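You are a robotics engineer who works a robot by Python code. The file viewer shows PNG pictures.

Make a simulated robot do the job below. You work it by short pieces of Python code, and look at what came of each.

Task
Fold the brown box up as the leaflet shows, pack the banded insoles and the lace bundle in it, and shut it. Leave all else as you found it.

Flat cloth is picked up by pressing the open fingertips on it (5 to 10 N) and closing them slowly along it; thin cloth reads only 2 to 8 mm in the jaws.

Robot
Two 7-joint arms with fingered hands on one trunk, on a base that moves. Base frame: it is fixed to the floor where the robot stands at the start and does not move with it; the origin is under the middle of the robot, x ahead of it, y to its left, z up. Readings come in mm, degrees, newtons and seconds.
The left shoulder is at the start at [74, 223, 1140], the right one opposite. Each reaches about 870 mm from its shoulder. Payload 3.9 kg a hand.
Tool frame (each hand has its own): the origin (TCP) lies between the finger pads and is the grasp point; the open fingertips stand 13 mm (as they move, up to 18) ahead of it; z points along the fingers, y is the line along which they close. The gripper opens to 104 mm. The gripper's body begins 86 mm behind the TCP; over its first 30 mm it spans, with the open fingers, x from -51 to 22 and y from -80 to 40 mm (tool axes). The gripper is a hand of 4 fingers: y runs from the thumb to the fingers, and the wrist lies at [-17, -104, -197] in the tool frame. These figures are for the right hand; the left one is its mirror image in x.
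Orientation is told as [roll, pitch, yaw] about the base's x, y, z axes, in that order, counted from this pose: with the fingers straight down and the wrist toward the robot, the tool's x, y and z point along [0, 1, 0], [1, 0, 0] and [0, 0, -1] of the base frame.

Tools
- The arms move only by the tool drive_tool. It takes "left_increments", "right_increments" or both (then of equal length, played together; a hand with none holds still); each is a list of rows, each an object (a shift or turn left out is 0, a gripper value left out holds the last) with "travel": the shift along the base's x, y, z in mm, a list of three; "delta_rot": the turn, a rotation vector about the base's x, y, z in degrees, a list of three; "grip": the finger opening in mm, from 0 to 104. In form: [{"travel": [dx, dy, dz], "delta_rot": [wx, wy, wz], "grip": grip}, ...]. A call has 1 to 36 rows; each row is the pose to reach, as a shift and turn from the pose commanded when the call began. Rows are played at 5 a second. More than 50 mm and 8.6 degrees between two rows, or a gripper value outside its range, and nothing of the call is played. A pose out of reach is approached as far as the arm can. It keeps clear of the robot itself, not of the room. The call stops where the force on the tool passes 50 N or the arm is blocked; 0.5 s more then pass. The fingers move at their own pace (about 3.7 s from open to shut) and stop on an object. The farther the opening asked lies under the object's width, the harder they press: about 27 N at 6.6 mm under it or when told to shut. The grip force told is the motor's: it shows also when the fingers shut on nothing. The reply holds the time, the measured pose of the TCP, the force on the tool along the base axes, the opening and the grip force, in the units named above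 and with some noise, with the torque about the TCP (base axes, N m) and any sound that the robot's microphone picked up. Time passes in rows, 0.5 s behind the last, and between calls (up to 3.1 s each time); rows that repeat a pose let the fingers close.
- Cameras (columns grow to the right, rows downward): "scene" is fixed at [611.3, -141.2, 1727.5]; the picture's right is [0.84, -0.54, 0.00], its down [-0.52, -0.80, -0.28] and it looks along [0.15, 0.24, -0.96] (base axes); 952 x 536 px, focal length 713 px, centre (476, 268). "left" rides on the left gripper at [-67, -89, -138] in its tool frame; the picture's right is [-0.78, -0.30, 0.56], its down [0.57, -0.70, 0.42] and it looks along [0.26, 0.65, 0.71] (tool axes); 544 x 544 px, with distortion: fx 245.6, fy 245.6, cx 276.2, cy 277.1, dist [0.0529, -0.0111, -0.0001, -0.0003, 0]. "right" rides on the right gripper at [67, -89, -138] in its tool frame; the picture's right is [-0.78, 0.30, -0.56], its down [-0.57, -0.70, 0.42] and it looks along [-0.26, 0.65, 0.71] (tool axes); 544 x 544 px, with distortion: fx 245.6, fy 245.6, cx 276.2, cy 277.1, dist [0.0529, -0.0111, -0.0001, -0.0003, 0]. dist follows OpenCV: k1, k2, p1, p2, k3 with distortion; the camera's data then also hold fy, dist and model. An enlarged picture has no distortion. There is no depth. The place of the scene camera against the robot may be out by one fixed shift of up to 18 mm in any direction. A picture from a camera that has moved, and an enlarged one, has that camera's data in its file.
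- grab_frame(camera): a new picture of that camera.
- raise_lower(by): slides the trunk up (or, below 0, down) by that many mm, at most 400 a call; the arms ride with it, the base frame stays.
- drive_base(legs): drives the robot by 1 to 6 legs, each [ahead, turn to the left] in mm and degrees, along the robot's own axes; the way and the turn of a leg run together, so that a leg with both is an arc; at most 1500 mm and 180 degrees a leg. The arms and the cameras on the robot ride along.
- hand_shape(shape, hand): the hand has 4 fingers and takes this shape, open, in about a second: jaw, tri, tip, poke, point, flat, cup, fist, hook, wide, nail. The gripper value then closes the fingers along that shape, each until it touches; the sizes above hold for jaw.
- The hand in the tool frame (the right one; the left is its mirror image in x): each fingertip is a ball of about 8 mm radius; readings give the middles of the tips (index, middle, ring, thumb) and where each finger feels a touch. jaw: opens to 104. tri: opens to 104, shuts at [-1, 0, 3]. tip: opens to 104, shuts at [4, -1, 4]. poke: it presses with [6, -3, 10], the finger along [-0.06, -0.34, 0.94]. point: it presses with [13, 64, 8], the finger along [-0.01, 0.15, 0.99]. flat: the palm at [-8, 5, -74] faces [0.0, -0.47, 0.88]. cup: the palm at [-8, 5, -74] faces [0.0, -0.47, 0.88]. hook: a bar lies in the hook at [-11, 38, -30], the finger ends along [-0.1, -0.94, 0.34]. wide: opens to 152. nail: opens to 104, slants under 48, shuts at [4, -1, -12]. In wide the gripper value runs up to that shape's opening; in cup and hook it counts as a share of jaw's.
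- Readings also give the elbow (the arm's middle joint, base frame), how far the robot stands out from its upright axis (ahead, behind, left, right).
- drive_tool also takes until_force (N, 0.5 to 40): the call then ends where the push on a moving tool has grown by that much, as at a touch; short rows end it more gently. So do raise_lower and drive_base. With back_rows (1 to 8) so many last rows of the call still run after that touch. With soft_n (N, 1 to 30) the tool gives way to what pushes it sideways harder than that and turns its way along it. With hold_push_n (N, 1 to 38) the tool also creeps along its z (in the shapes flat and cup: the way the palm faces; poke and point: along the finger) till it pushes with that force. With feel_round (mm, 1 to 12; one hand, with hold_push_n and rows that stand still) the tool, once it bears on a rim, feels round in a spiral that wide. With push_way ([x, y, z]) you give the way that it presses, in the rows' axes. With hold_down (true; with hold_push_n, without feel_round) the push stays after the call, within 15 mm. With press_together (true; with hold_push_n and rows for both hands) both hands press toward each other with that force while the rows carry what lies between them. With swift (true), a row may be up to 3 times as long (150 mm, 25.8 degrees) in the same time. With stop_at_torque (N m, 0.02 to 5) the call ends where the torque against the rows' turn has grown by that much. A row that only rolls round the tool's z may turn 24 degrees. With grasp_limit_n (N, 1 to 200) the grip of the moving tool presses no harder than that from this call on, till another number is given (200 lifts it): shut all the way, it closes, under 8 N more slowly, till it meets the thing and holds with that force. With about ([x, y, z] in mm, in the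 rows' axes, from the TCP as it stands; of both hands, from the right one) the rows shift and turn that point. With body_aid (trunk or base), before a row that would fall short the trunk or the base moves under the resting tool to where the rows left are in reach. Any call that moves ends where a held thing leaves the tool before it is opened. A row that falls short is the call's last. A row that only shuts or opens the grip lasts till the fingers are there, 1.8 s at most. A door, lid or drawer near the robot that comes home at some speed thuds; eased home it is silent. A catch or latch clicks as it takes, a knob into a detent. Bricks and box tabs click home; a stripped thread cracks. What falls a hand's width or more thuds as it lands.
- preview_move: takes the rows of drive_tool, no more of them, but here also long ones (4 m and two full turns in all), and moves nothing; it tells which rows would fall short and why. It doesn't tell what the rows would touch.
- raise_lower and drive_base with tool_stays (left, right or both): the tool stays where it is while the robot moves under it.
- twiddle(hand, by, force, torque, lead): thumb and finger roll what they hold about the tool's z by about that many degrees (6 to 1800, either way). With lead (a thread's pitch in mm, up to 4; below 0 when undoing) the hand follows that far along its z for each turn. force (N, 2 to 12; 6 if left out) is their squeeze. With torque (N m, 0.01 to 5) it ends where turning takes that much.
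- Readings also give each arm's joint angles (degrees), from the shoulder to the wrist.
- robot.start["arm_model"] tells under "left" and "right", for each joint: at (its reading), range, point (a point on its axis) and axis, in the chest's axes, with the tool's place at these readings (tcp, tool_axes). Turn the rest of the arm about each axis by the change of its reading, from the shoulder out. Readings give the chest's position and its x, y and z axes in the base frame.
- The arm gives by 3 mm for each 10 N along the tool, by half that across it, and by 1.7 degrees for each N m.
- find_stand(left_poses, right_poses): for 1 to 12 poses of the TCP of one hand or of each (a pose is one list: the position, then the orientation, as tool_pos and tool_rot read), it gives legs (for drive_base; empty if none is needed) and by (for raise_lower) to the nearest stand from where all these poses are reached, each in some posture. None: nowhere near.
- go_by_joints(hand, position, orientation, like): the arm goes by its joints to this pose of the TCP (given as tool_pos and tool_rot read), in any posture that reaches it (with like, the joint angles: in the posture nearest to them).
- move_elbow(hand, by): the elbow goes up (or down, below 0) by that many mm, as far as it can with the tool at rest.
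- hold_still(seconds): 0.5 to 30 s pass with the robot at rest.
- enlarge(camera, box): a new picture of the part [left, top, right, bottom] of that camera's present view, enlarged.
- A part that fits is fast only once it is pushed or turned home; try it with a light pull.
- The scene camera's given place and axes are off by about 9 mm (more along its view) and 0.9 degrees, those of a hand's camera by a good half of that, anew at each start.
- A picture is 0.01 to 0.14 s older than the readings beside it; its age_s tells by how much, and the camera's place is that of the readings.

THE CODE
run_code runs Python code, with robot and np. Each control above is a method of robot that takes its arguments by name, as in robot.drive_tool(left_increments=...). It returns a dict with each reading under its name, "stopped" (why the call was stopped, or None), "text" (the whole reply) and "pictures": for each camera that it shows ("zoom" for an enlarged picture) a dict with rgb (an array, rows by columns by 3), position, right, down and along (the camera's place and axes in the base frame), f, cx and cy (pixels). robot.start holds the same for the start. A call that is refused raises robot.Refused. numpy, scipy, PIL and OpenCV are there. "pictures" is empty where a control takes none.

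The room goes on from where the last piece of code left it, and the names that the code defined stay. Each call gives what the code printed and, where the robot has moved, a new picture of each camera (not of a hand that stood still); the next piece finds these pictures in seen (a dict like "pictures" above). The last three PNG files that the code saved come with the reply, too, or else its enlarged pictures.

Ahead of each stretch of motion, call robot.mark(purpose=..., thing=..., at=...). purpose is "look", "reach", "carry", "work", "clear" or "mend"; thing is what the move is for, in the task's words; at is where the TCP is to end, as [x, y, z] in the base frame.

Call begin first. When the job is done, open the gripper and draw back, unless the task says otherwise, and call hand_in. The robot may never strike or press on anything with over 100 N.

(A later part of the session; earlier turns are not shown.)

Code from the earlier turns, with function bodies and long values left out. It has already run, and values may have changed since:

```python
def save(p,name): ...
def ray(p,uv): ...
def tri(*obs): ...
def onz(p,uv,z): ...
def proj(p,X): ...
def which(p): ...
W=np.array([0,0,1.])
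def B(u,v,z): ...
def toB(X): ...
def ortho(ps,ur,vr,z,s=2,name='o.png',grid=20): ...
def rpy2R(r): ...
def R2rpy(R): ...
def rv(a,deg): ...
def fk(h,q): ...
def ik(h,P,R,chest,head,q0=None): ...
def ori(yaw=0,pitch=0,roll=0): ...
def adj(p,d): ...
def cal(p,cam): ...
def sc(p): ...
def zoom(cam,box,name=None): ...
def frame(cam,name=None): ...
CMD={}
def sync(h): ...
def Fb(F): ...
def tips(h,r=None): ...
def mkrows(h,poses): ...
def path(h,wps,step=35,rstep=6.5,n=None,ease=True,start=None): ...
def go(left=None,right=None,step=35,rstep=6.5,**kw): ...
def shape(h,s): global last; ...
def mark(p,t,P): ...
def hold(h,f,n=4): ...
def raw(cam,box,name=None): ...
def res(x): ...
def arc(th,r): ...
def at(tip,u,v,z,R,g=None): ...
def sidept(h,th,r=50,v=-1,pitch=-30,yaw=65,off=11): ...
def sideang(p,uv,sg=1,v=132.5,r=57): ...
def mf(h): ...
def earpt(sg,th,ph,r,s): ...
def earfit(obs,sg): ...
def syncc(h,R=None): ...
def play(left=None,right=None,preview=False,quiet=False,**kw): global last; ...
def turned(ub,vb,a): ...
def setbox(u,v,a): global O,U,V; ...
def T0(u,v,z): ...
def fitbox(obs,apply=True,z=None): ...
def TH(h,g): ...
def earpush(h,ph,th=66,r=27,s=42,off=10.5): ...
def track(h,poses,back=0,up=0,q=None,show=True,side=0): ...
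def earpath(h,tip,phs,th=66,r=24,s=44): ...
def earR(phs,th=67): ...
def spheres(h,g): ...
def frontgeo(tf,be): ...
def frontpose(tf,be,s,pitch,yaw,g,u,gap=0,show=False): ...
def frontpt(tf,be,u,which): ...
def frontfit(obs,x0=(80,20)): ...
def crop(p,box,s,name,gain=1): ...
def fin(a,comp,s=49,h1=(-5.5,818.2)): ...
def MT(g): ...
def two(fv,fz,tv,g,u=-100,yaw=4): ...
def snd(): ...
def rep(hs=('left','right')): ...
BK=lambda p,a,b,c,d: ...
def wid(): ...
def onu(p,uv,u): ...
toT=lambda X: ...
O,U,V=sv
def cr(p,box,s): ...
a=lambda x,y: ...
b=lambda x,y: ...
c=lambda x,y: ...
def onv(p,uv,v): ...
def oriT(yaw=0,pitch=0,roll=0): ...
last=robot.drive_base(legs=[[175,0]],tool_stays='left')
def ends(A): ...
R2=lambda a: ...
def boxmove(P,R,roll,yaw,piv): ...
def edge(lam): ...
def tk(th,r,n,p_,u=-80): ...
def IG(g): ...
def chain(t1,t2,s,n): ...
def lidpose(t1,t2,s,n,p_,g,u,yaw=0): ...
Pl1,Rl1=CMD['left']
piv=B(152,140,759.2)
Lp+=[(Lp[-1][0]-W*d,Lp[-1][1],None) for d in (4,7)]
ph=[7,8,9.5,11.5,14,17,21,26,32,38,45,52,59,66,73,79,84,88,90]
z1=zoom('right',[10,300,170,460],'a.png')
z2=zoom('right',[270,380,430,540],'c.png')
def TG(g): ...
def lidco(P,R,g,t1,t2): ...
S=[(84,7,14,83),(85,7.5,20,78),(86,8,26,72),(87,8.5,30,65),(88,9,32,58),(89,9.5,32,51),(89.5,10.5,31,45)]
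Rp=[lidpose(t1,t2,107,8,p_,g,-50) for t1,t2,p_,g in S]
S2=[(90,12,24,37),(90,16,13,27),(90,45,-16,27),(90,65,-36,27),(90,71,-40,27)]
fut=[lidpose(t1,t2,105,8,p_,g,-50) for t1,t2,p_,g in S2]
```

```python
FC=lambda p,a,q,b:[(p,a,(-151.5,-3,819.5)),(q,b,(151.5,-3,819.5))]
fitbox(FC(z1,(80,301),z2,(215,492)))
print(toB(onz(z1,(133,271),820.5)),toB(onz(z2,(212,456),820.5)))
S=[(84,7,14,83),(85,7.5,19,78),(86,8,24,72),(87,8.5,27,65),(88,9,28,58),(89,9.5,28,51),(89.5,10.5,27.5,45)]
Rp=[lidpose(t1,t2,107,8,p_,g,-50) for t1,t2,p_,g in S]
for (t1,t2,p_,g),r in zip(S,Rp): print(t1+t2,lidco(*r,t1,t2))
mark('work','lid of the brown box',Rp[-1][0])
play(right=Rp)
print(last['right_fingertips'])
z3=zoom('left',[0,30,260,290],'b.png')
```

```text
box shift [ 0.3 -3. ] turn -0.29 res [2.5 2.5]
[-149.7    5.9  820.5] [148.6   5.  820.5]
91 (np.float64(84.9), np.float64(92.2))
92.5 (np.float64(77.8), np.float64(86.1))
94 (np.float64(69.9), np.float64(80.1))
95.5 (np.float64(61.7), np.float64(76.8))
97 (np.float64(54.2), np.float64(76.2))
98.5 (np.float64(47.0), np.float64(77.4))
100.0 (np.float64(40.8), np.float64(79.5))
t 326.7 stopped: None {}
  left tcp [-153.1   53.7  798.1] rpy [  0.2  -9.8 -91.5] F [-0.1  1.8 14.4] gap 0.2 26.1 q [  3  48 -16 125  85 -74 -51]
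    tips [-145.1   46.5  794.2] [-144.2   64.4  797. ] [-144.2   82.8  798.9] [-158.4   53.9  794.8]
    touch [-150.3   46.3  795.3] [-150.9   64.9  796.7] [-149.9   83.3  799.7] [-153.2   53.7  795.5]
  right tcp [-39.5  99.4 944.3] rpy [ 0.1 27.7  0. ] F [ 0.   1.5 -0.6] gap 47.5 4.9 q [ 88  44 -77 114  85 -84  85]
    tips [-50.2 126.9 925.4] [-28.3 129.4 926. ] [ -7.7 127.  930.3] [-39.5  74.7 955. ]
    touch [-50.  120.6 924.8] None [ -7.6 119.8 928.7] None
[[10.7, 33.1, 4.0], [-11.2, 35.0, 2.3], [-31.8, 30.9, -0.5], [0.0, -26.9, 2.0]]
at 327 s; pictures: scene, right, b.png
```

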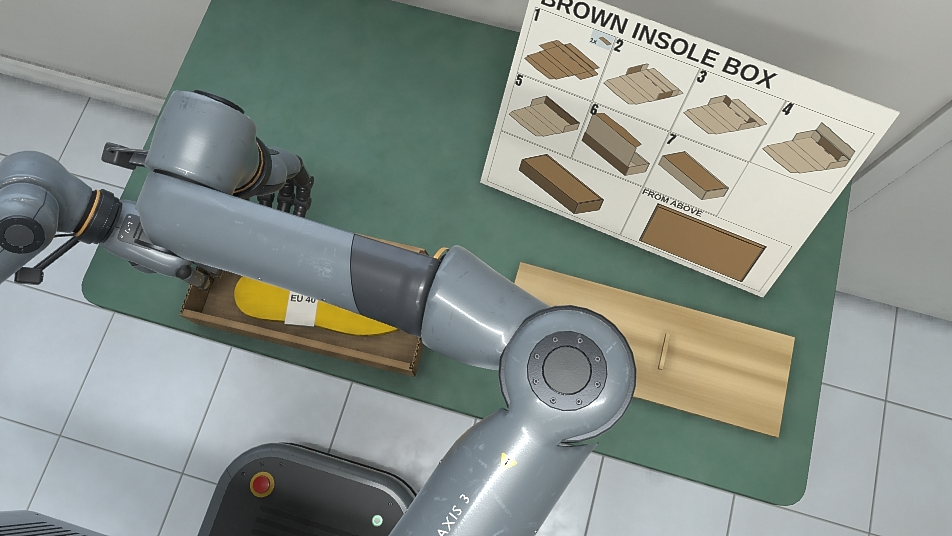

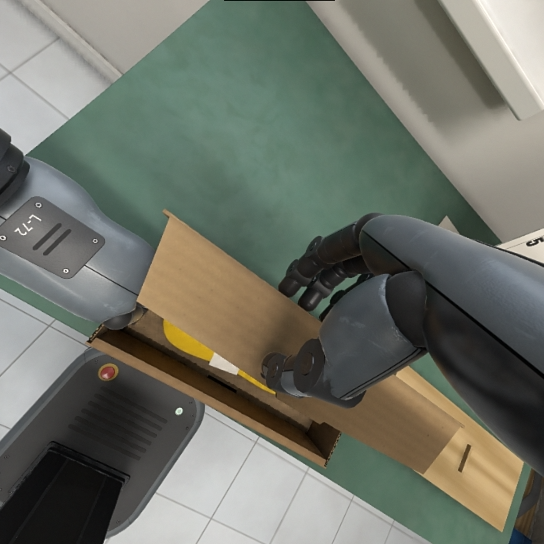

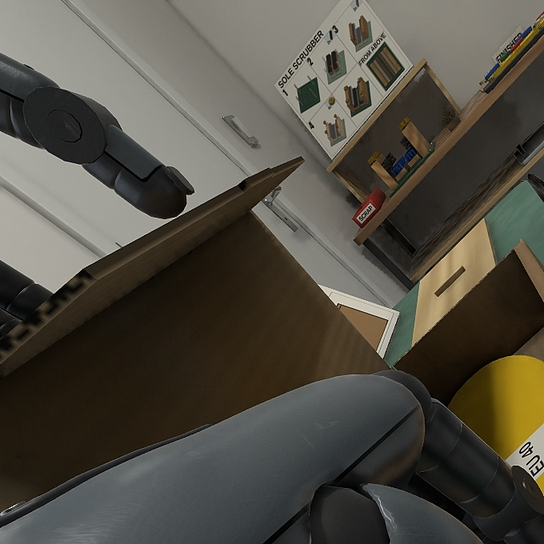

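```python
S=[(90,12,23,39),(90,14,18,33),(90,16,13,28),(90,16.5,12,28)]
Rp=[lidpose(t1,t2,106,7,p_,g,-50) for t1,t2,p_,g in S]
play(right=Rp)
print(last['right_fingertips'])
z3=zoom('left',[0,30,260,290],'b.png');z1=zoom('right',[90,160,290,360],'a.png');z2=zoom('right',[330,350,510,530],'c.png')
```

```text
t 328.0 stopped: None {}
  left tcp [-153.1   53.7  798.1] rpy [  0.2  -9.7 -91.5] F [-0.8  2.  13.5] gap 0.2 27.2 q [  3  48 -16 125  85 -74 -51]
    tips [-145.1   46.5  794.2] [-144.2   64.4  797. ] [-144.2   82.8  798.9] [-158.4   53.9  794.9]
    touch [-149.3   46.3  795.3] [-150.6   64.8  796.3] [-149.2   83.2  799.4] [-153.6   53.7  794.7]
  right tcp [-41.3  92.4 935.1] rpy [-0.1 11.6  0. ] F [-0.3  0.7  2.6] gap 37.1 5.1 q [ 88  48 -83 127  64 -82  98]
    tips [-50.4 117.1 926.4] [-30.1 119.6 926.1] [ -8.5 119.8 929.2] [-41.1  70.4 937.5]
    touch [-50.7 113.  923.8] [-30.1 111.9 925.3] None [-41.4  73.8 931. ]
[[9.1, 26.0, 3.5], [-11.2, 28.5, 3.4], [-32.8, 28.0, 0.3], [-0.2, -22.0, 2.1]]
at 328 s; pictures: scene, right, b.png, a.png, c.png
```

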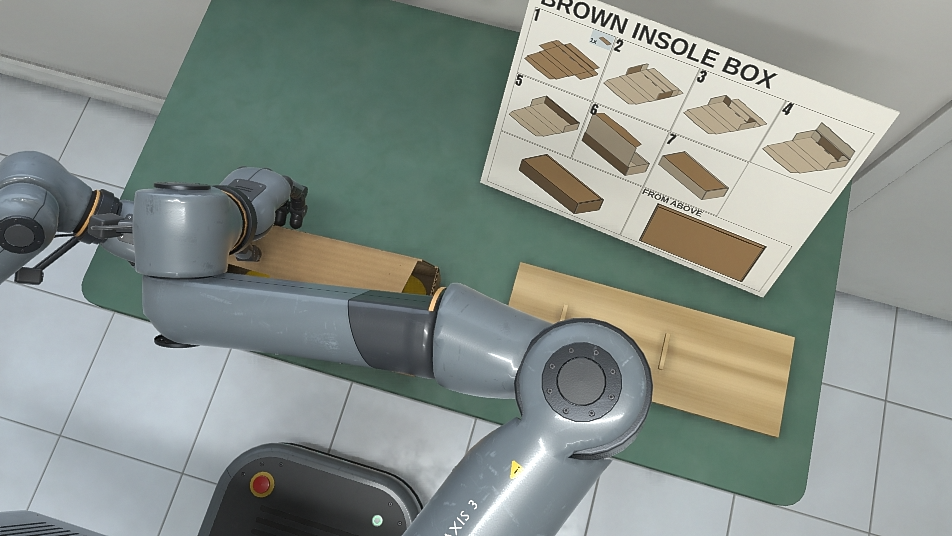

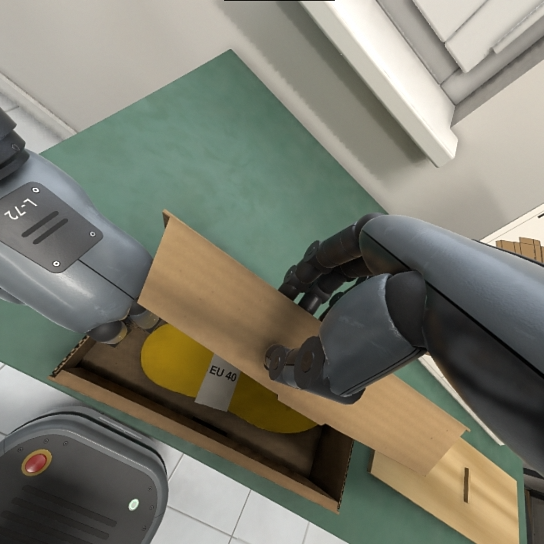

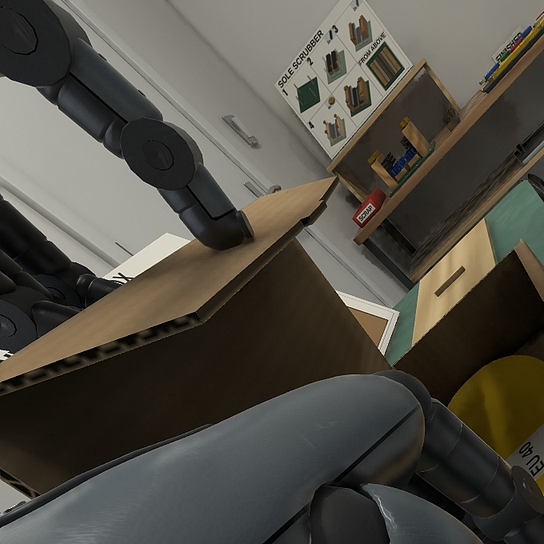

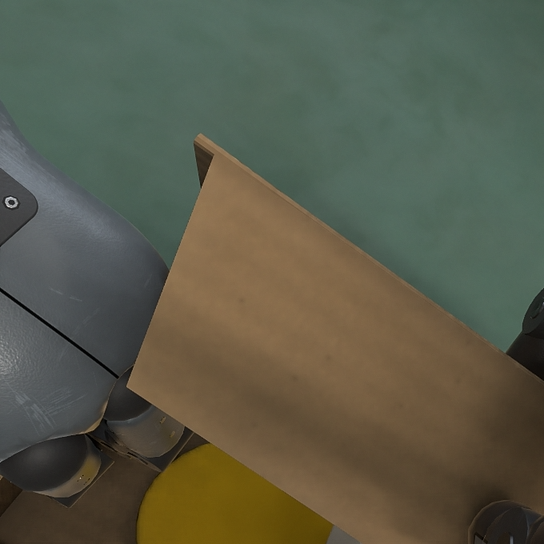

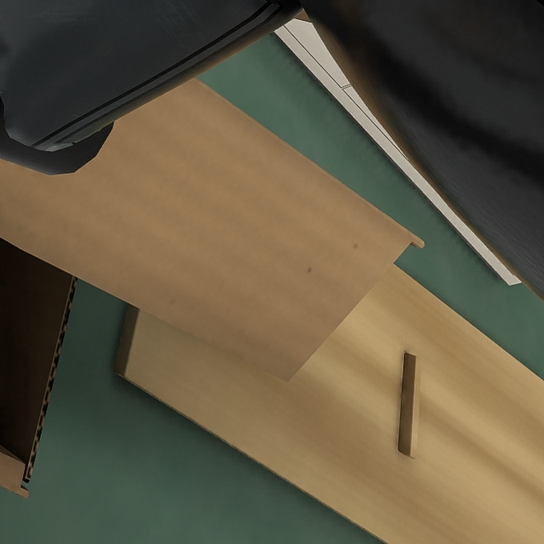

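```python
for o in ([(z1,(127,387)),(z3,(196,315))],[(z2,(288,380)),(z3,(336,177))]):
    X,e=tri(*o);print('tip',toB(X),e)
print('H3',onu(z1,(199,134),-146.5),onu(z2,(424,244),146.5))
zb=zoom('scene',[330,220,490,310],'b.png');z4=zoom('left',[120,300,260,440],'a.png')
```

```text
tip [-129.4   58.8  921.7] [0.1 0.1]
tip [131.2  59.3 922. ] [0.8 0.8]
H3 [-146.5  103.2  950.6] [146.5 104.4 946. ]
at 328 s; pictures: b.png, a.png
```

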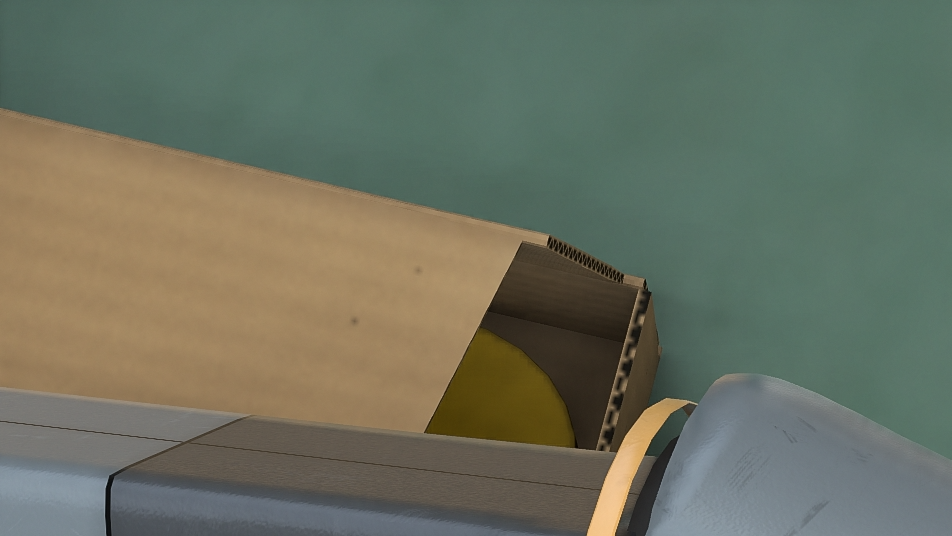

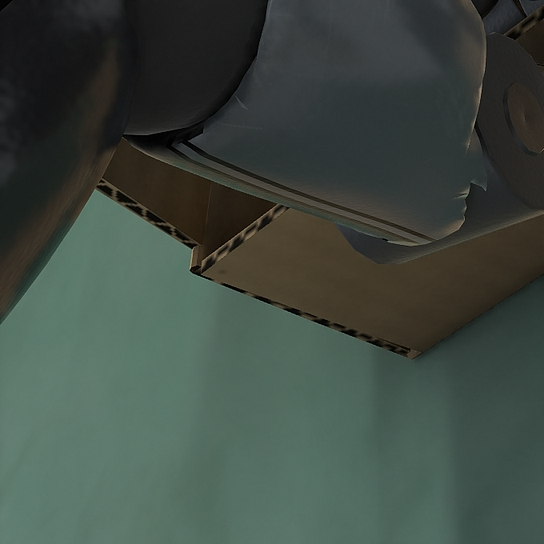

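```python
Pr0,Rr0=CMD['right'];It=np.array(last['right_fingertips'][0],float);fp=Pr0+Rr0@It
def rot_about(P,R,piv,deg): M=rv(U,deg) if deg else np.eye(3);return (piv+M@(P-piv),M@R,None)
Pl=B(-153,53.5,798.5);Rl=CMD['left'][1]
Lp=[(CMD['left'][0]*.5+Pl*.5,Rl,0),(Pl,Rl,0),(Pl,Rl,24)]
Rp=[rot_about(Pr0,Rr0,fp,d) for d in (1.5,3,3)]
wl=[(B(-154,53,812),ori(-91,-22),24),(B(-160,53,832),ori(-90,-30),24),(B(-225,52,848),ori(-90,-25),24)]
mark('clear','side wall of the brown box',wl[-1][0])
play(left=Lp+path('left',wl,step=20,rstep=5,start=Lp[-1]),right=Rp)
z3=zoom('left',[60,60,380,380],'b.png');z1=zoom('right',[20,240,220,440],'a.png');z2=zoom('right',[300,350,490,540],'c.png')
```

```text
t 332.0 stopped: None {}
  left tcp [-225.3   51.6  848. ] rpy [ -0.2 -24.6 -89.9] F [ 0.1 -0.1 -0.8] gap 25.3 0.0 q [ -6  48   6 120 108 -81 -65]
    tips [-204.9   42.6  852.1] [-206.5   62.5  853.1] [-207.2   82.9  856.3] [-243.4   51.7  837. ]
  right tcp [-41.5  91.6 932.5] rpy [-0.3  8.9 -0.1] F [-0.5  0.8  3. ] gap 30.5 5.1 q [ 88  48 -85 129  61 -82 101]
    tips [-50.6 114.8 925. ] [-30.4 116.3 926.3] [ -9.4 116.1 929. ] [-41.1  72.7 933.1]
    touch [-50.3 107.8 923.9] [-31.2 107.8 924.2] None [-41.5  76.5 928.6]
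at 332 s; pictures: scene, right, left, b.png, a.png, c.png
```

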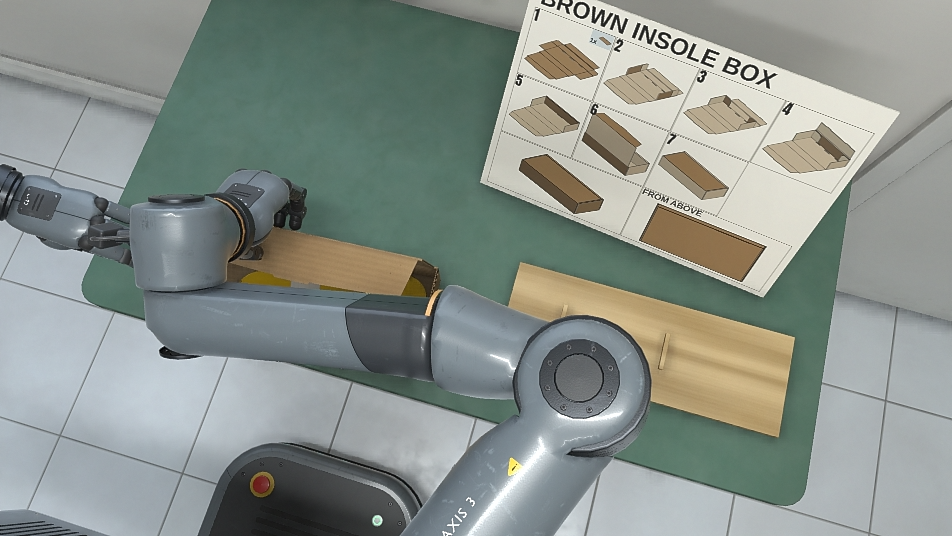

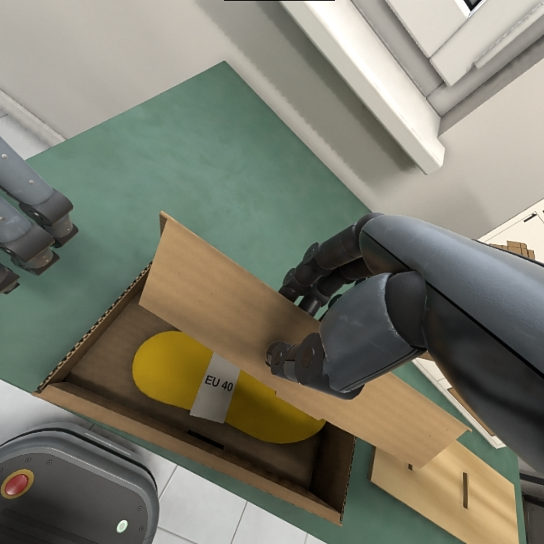

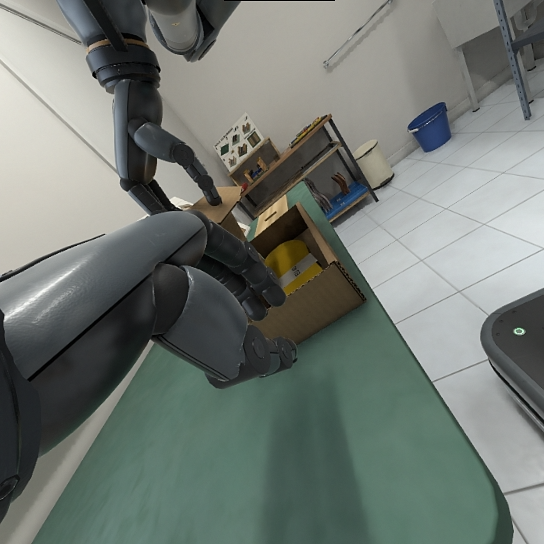

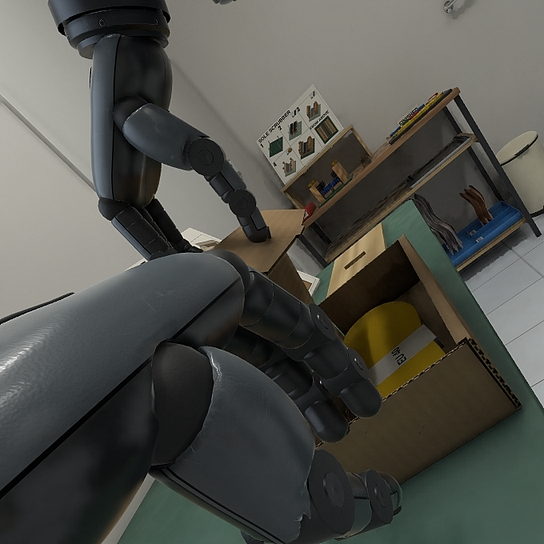

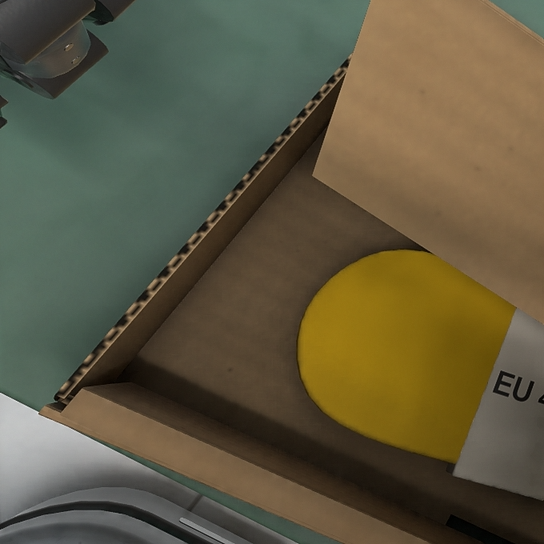

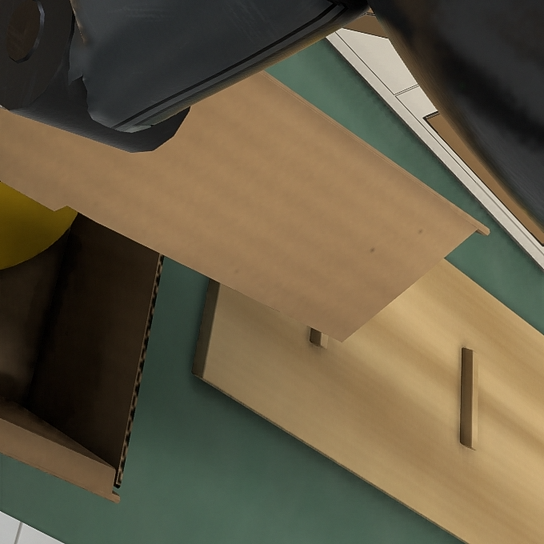

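```python
fitbox(FC(z1,(39,412),z2,(119,501)))
X,e=tri((z2,(341,341)),(z3,(305,209)));print('tipR',toB(X),e,'tipL',onu(z1,(312,175),-129.4))
print(toT(B(-152,-3.5,760)),toT(B(152,-3.5,760)))
Pr0,Rr0=CMD['right'];H2=B(0,135.5,819.7);d=toB(X)-toB(H2);print('radius',np.hypot(d[1],d[2]),'elev',np.degrees(np.arctan2(d[2],-d[1])))
Rp=[rot_about(Pr0,Rr0,H2,d_) for d_ in (2,6,11,16,21,26,31,36,41,45,48,52,58)]
play(right=Rp,preview=True);track('right',Rp[::3]);
```

```text
box shift [ 1.1 -3.5] turn 0.63 res [2.5 2.5]
tipR [129.2  64.7 914.4] [0.7 0.7] tipL [-129.4   64.1  914.9]
[-118.  -124.3  760. ] [ 185.6 -107.9  760. ]
radius 118.28192872065718 elev 53.21440304672484
preview: ['every row is in reach']
   [ 88  48 -86 131  58 -82 103] 0.0 elbow [ 320.  -33. 1188.] wrist [ -26.   11. 1137.]
   [ 86  46 -95 139  35 -89 116] 0.0 elbow [ 316.  -30. 1171.] wrist [ -26.  -62. 1098.]
   [  84   38 -109  140   12 -102  127] 0.0 elbow [ 287.  -17. 1145.] wrist [ -26. -127. 1037.]
   [  67   32 -113  132  -17 -113  120] 0.0 elbow [ 283.  -37. 1047.] wrist [ -25. -172.  967.]
   [  52   29 -114  119  -43 -113  114] 0.0 elbow [287. -80. 977.] wrist [ -26. -197.  894.]
at 332 s; pictures: scene
```

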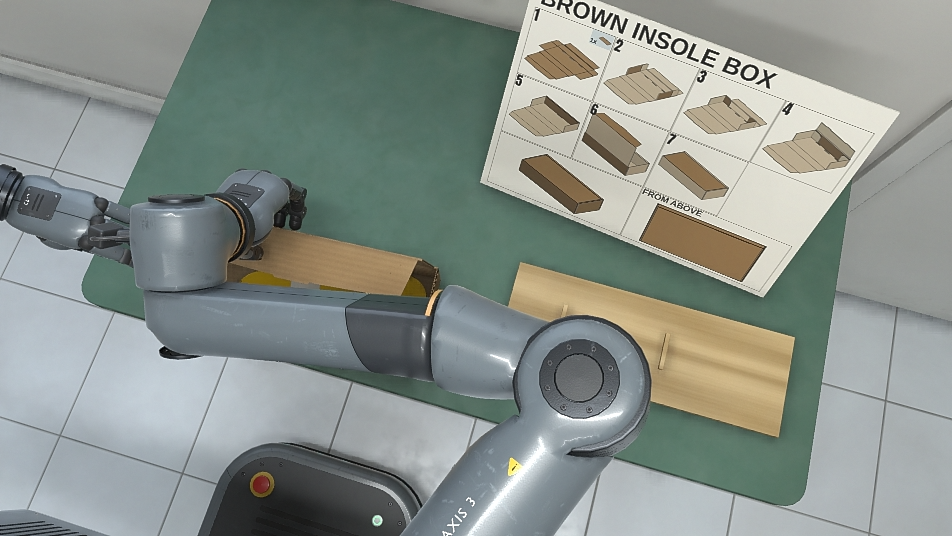

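```python
It=np.array(last['right_fingertips'][0],float)
def swing(d_):
    P_,R_,_=rot_about(Pr0,Rr0,H2,d_);return rot_about(P_,R_,P_+R_@It,-2.5*d_/56)
Rp=[swing(d_) for d_ in (2,5.5,10,15,20,25,30,35,39.5,43,45)]
mark('work','lid of the brown box',swing(56)[0])
play(right=Rp)
z3=zoom('left',[220,150,380,310],'b.png')
```

```text
t 334.7 stopped: None {}
  left tcp [-225.9   57.3  848.1] rpy [ -0.1 -25.  -90.6] F [ 0.6 -1.   0.2] gap 25.3 0.1 q [ -6  48   6 120 109 -81 -65]
    tips [-205.6   48.1  852.3] [-207.    68.   853.3] [-207.5   88.4  856.6] [-243.9   57.7  837. ]
  right tcp [-41.5  27.3 871.2] rpy [  0.4 -34.1  -0.8] F [ 0.1 -0.3  3. ] gap 30.7 4.8 q [  83   28 -121  136   -1 -114  136]
    tips [-50.4  49.5 881.6] [-30.4  48.6 881.9] [ -9.2  46.6 884.4] [-42.1  13.2 859.5]
    touch [-50.1  45.2 875.9] [-29.9  46.  876.1] None [-41.6  20.6 858.2]
at 335 s; pictures: scene, right, b.png
```

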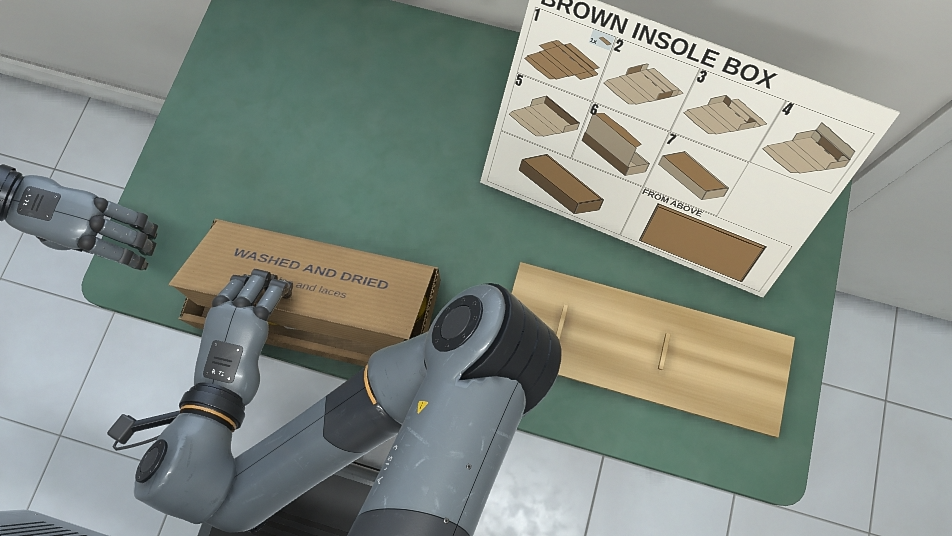

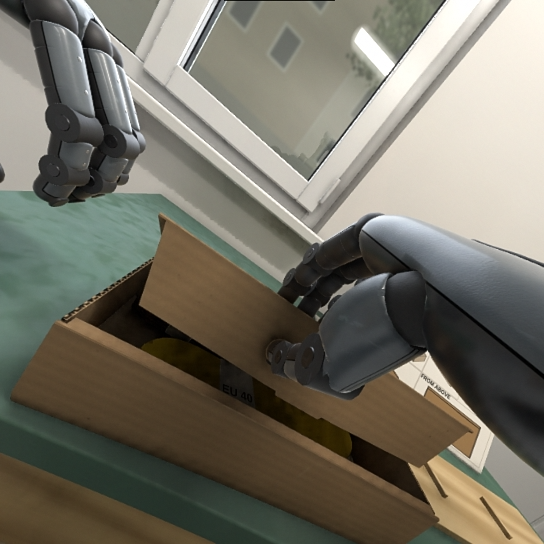

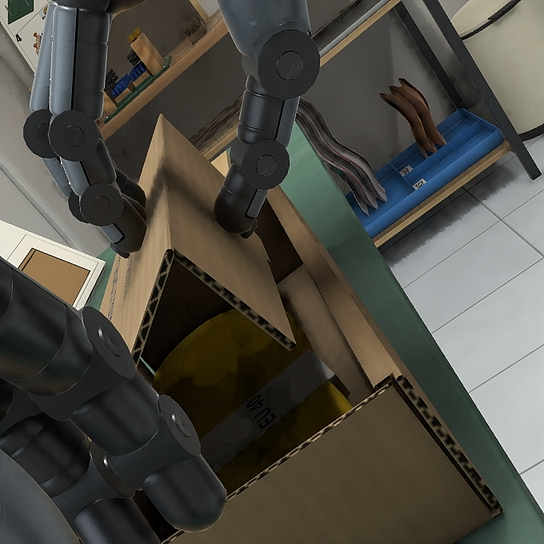

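```python
pr=frame('right');X,e=tri((pr,(139,304.5)),(z3,(295,345)));print('tipL',toB(X),e)
X,e=tri((pr,(57,321)),(z3,(404,374)));print('front top L',toB(X),e)
Pr0,Rr0=CMD['right'];It=np.array(last['right_fingertips'][0],float)
def swing(d_):
    P_,R_,_=rot_about(Pr0,Rr0,H2,d_);return rot_about(P_,R_,P_+R_@It,-6.5*d_/14)
Rp=[swing(d_) for d_ in (2,5,8,11,13,14.3)]
play(right=Rp,preview=True)
play(right=Rp)
z3=zoom('left',[220,150,380,310],'b.png');z1=zoom('right',[60,190,340,470],'a.png')
```

```text
tipL [-129.3   19.4  836.8] [0. 0.]
front top L [-153.7   -1.5  820.5] [0.2 0.2]
preview: ['every row is in reach']
t 336.4 stopped: None {}
  left tcp [-225.9   57.6  847.9] rpy [ -0.1 -25.  -90.6] F [0.3 0.9 0.6] gap 25.3 0.1 q [ -6  48   6 120 109 -81 -65]
    tips [-205.6   48.4  852.1] [-207.    68.3  853.1] [-207.5   88.7  856.4] [-243.9   58.   836.8]
  right tcp [-43.2  15.9 846.7] rpy [  0.7 -41.6  -0.9] F [-0.6 -0.4  2.3] gap 27.1 1.3 q [  59   29 -116  125  -30 -115  118]
    tips [-52.9  35.6 859.1] [-32.1  36.3 859.9] [-10.9  33.3 862.2] [-42.7   4.6 832.5]
    touch [-51.9  33.7 853.3] [-32.8  34.2 853.2] None [-41.8  11.6 831.6]
at 337 s; pictures: scene, right, b.png, a.png
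```

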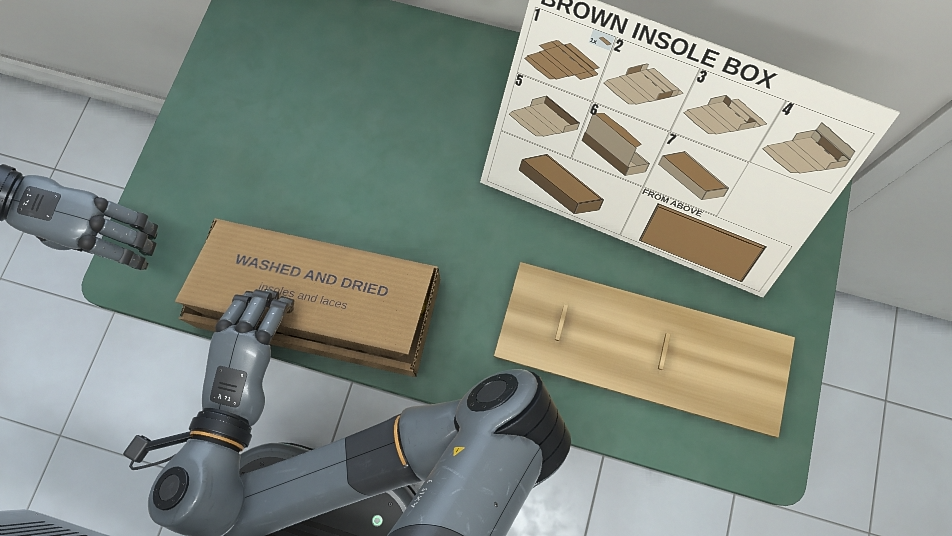

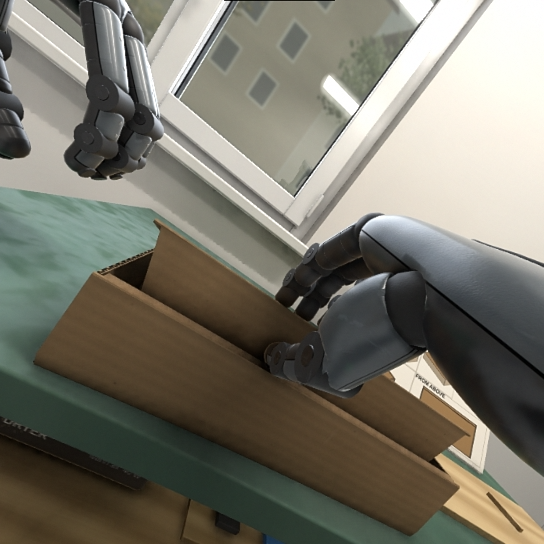

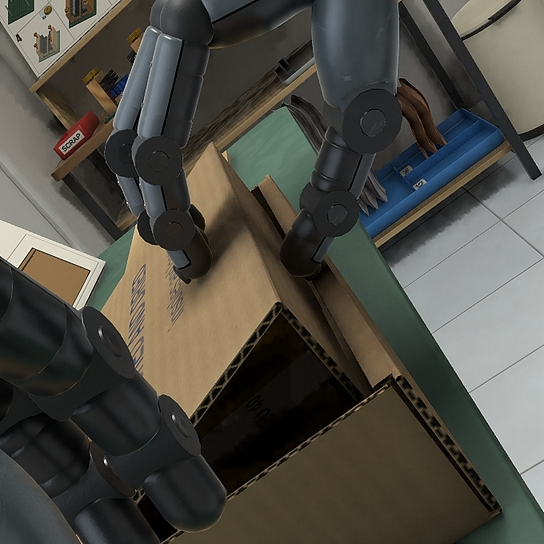

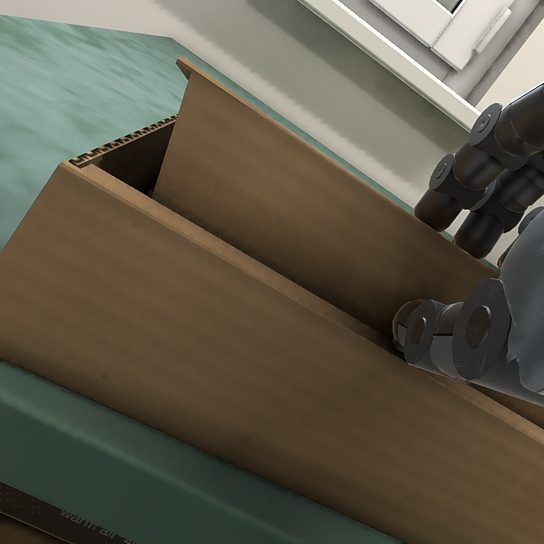

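```python
Ic=toB(CMD['right'][0]+CMD['right'][1]@np.array(last['right_fingertips'][0]));print(Ic,last['right_fingertips'])
r0=np.hypot(135.5-Ic[1],Ic[2]-819.7);e0=np.degrees(np.arctan2(Ic[2]-819.7,135.5-Ic[1]));print(r0,e0)
def arc(e,p_,g,dr=0): return at(IG(g),Ic[0],135.5-(r0+dr)*np.cos(np.radians(e)),819.7+(r0+dr)*np.sin(np.radians(e)),ori(-.6,p_),g)
Rp=[arc(e0-.3,-38,28),arc(e0-1,-33,28),arc(e0-1.8,-29,34),arc(e0-2.8,-27,41),arc(e0-4.5,-26,48),arc(e0-7,-26,52),arc(e0-10,-26,52),arc(e0-12.5,-26,52),arc(7.5,-26,52)]
print([toB(P_+R_@TG(g_)).round() for P_,R_,g_ in Rp])
mark('work','lid of the brown box',arc(4.3,-26,52)[0])
play(right=Rp)
z3=zoom('left',[220,150,380,310],'b.png');zb=zoom('scene',[150,200,470,400],'a.png')
```

```text
[-51.1  36.6 857. ] [[9.9, 22.8, 3.8], [-10.9, 24.1, 3.6], [-32.1, 23.7, -0.1], [-0.8, -17.9, 3.1]]
105.68210331843912 20.678446723804033
[array([-44.,   2., 831.]), array([-44.,  -1., 833.]), array([-43.,  -8., 831.]), array([-43., -15., 828.]), array([-43., -23., 823.]), array([-43., -28., 817.]), array([-43., -29., 811.]), array([-43., -30., 807.]), array([-43., -30., 806.])]
t 339.1 stopped: None {}
  left tcp [-225.9   57.6  847.9] rpy [ -0.1 -25.  -90.6] F [-0.2 -0.6  0.8] gap 25.3 0.0 q [ -6  48   6 120 109 -81 -65]
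    tips [-205.6   48.4  852.1] [-207.    68.3  853.1] [-207.5   88.7  856.4] [-243.9   58.   836.8]
  right tcp [-40.8  -1.3 824.4] rpy [ -0.2 -26.5  -0.5] F [-0.4  1.8  2.5] gap 54.6 0.1 q [  52   32 -108  130  -21 -108  112]
    tips [-50.6  32.7 836.6] [-29.3  33.8 837.9] [ -8.9  29.1 839.5] [-40.6 -30.  806.2]
    touch None [-30.5  36.2 829.1] None None
at 339 s; pictures: scene, right, b.png, a.png
```

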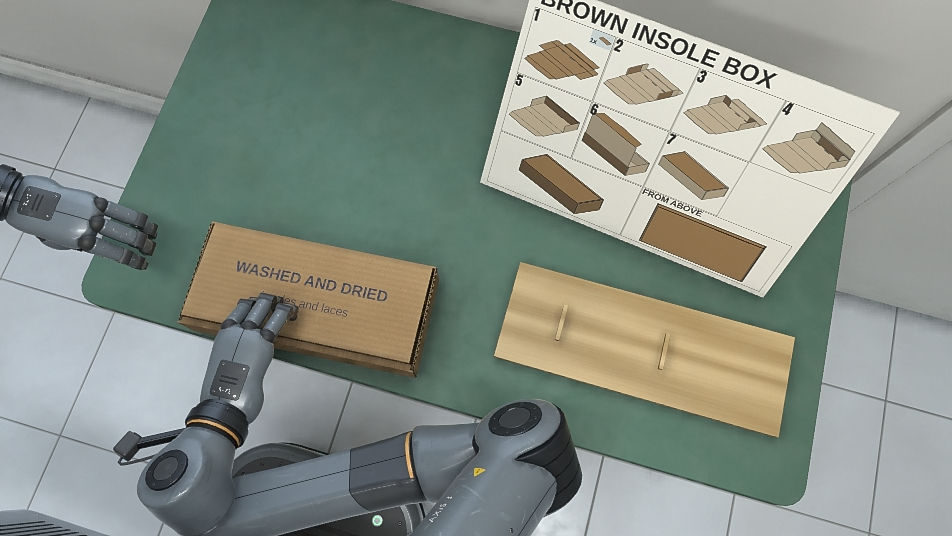

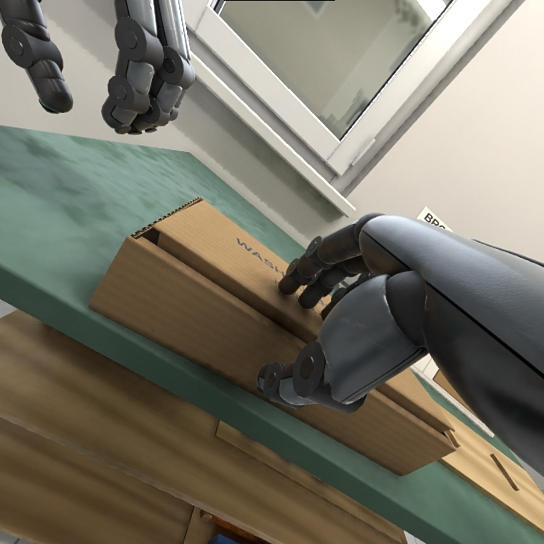

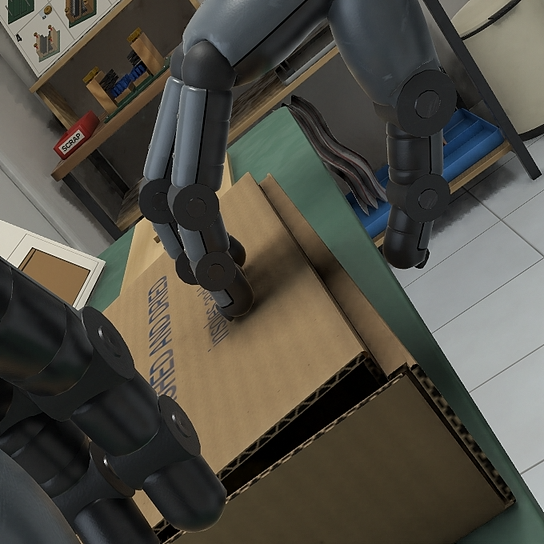

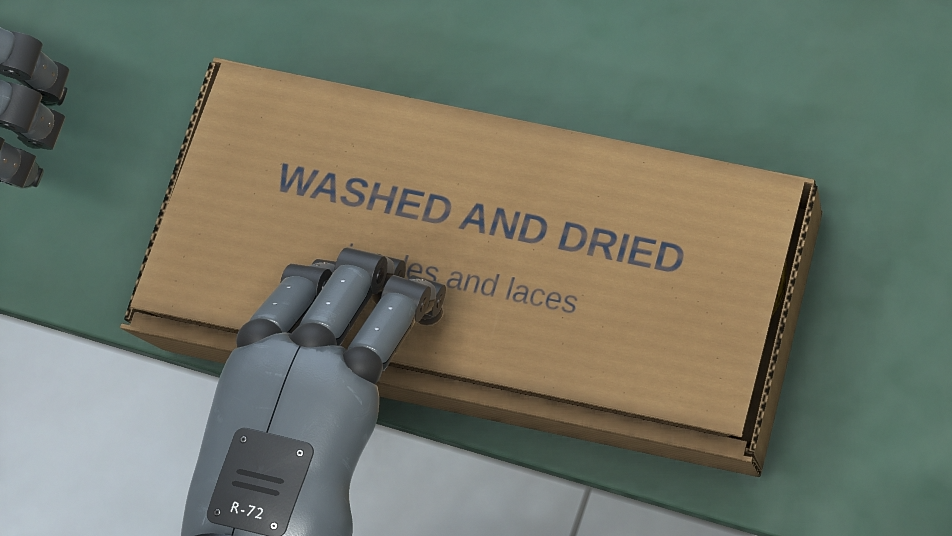

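```python
P,R=CMD['right']
play(right=[(P-W*d,R,None) for d in np.arange(3,34,3)],until_force=18)
z3=zoom('left',[220,150,380,310],'b.png');zb=zoom('scene',[150,200,470,400],'a.png')
```

```text
t 340.9 stopped: stopped in row 7 (right hand): the force on the tool changed by as much as was asked; the commanded pose now lies on the row's line, as far along as the tool got {}
  left tcp [-225.3   58.1  848.6] rpy [ -0.1 -25.  -90.6] F [-0.6 -0.1  0.2] gap 25.3 0.0 q [ -6  48   6 120 109 -81 -65]
    tips [-205.    48.9  852.8] [-206.4   68.8  853.8] [-206.9   89.2  857.1] [-243.3   58.5  837.5]
  right tcp [-39.8  -1.3 820. ] rpy [ -0.1 -27.8  -0.8] F [1.  0.8 7.9] gap 50.4 0.2 q [  52   32 -109  129  -22 -109  113]
    tips [-49.2  30.6 831.9] [-28.5  30.2 831.4] [ -7.7  28.7 835.7] [-39.8 -29.5 801.1]
    touch None [-28.3  33.8 823.5] None None
at 341 s; pictures: scene, right, b.png, a.png
```

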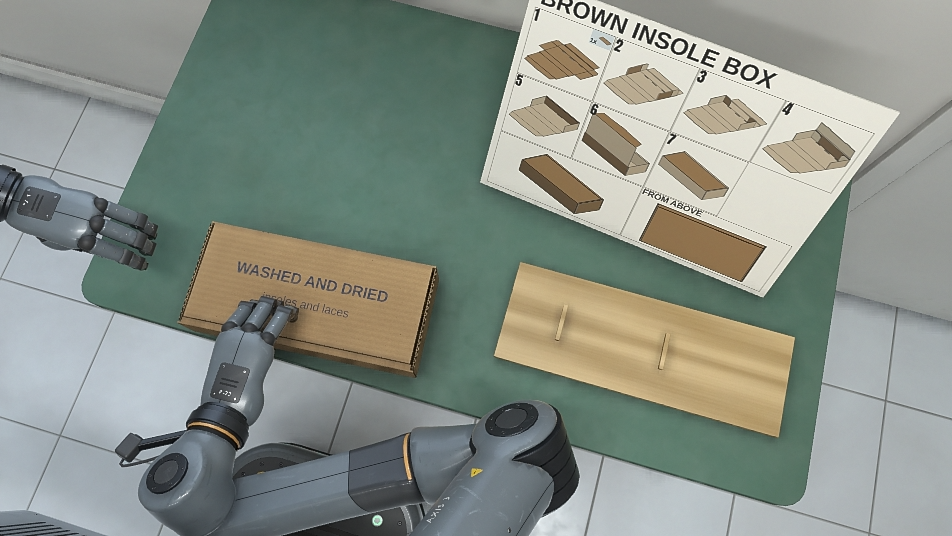

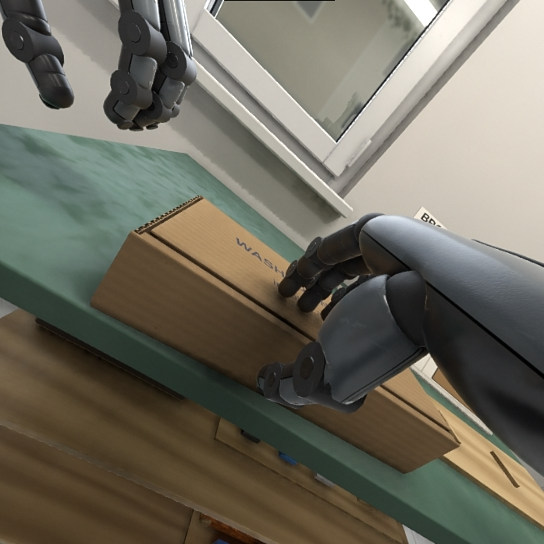

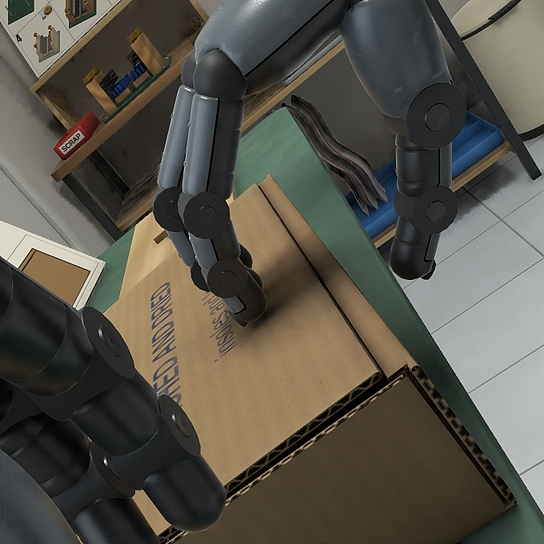

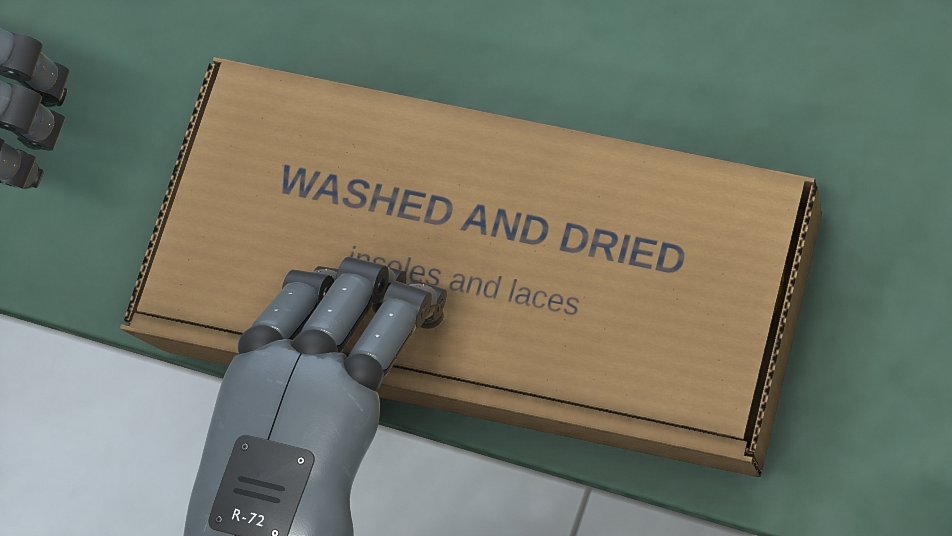

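```python
z3=zoom('left',[305,235,365,295]);crop(z3,(0,0,544,544),1.5,'b.png',2.2)
z1=zoom('right',[110,200,180,270],'a.png')
zb=zoom('scene',[370,335,460,386]);crop(zb,(0,0,952,536),1,'c.png',1.6)
print(last['text'])
```

```text
clock: 340.9
left_tool_pos: [401.5, 328.2, 848.6]
left_tool_rot: [-0.1, -25.0, -46.6]
left_ft_force: [-0.5, 0.4, 0.2]
left_ft_torque: [0.01, 0.01, 0.01]
left_finger_gap: 25.3
left_grasp_force: 0.0
left_shape: jaw
left_fingertips: [[-9.0, 20.3, 4.8], [10.9, 19.3, 3.2], [31.3, 20.0, -0.1], [0.2, -21.0, 2.5]]
left_joint angles: [-6.5, 48.2, 5.9, 119.7, 108.7, -81.4, -64.7]
left_elbow: [-3.9, 278.7, 947.8]
right_tool_pos: [487.6, 153.5, 820.0]
right_tool_rot: [-0.1, -27.8, 43.2]
right_ft_force: [1.3, -0.2, 7.9]
right_ft_torque: [0.12, -0.22, 0.0]
right_finger_gap: 50.4
right_grasp_force: 0.2
right_shape: jaw
right_fingertips: [[9.8, 33.6, 4.3], [-10.9, 33.3, 4.7], [-31.7, 34.2, 0.3], [-0.4, -33.8, 3.5]]
right_touch: [-, [-11.0, 32.8, 13.4], -, -]
right_joint angles: [52.1, 31.5, -108.7, 128.8, -22.1, -108.7, 112.7]
right_elbow: [667.2, -146.0, 984.0]
right joints allow a turn about the tool's z of: [70.0, -180.0]
trunk travel left (down, up): [-593.0, 347.0]
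robot x, y, heading: [227.4, -104.4, 40.4]
stands out: [464.0, 243.0, 517.0, 390.0]
chest position: [227.1, -101.3, 1139.1]
chest axes: [[0.7625, 0.647, 0.0009], [-0.647, 0.7625, 0.0004], [-0.0005, -0.0009, 1.0]]
stopped in row 7 (right hand): the force on the tool changed by as much as was asked; the commanded pose now lies on the row's line, as far along as the tool got
at 341 s; pictures: b.png, a.png, c.png
```

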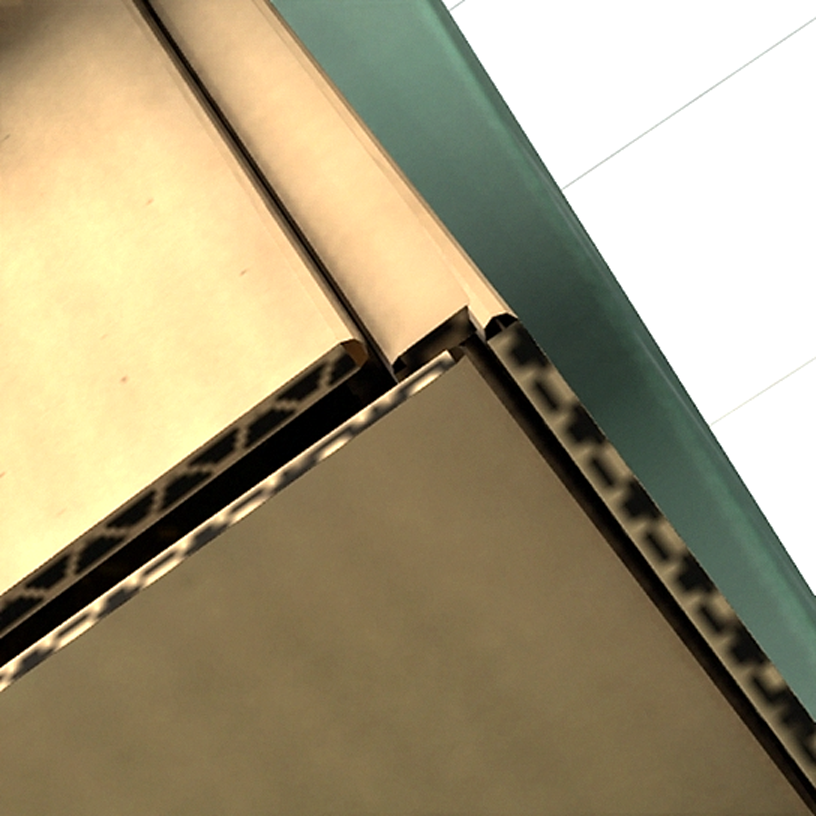

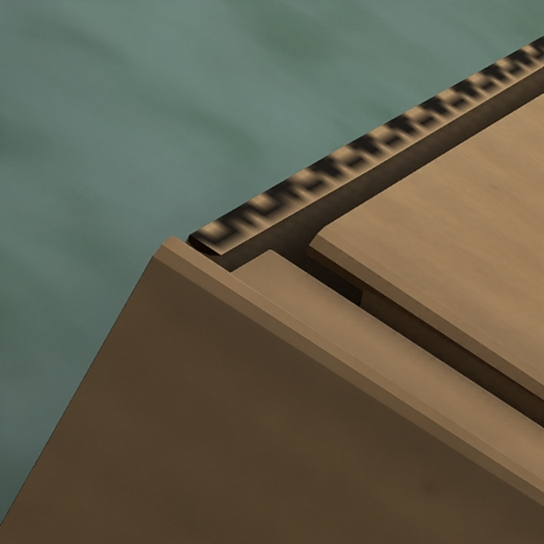

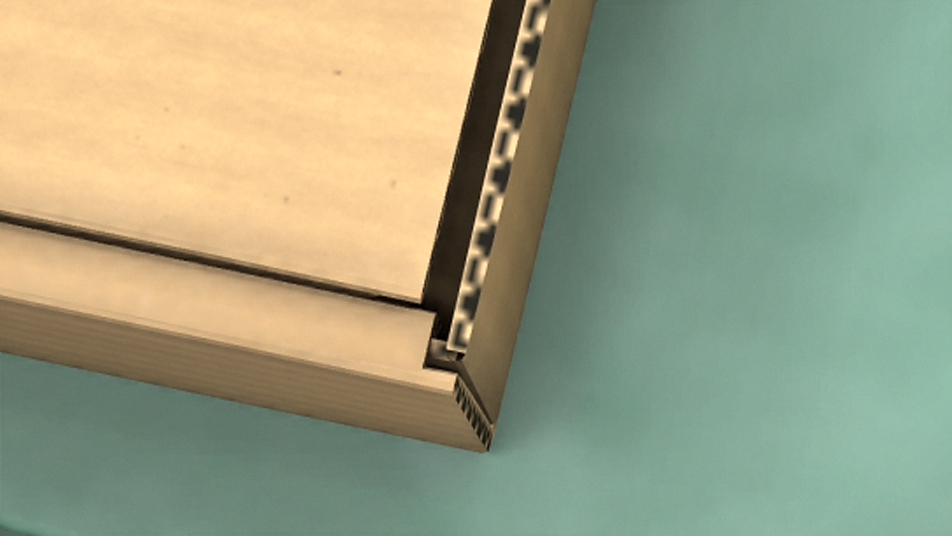

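```python
s3=lambda x,y:(z3,(x/1.5,y/1.5))
for nm,o in dict(lid=[s3(340,341),(z1,(318,232))],rimIn=[s3(398,356),(z1,(272,250))],front=[s3(505,315),(z1,(168,237))],side=[s3(451,361),(z1,(191,235))]).items():
    X,e=tri(*o);print(nm,toB(X),e)
z4=zoom('right',[165,170,235,240],'a.png');zb=zoom('scene',[390,245,480,296]);crop(zb,(0,0,952,536),1,'c.png',1.4)
```

```text
lid [-147.8    4.   823. ] [0.4 0.4]
rimIn [-149.4    1.6  820.5] [0.1 0.1]
front [-153.7   -6.   820.8] [0.1 0.1]
side [-153.6   -1.4  819.8] [0.3 0.3]
at 341 s; pictures: a.png, c.png
```

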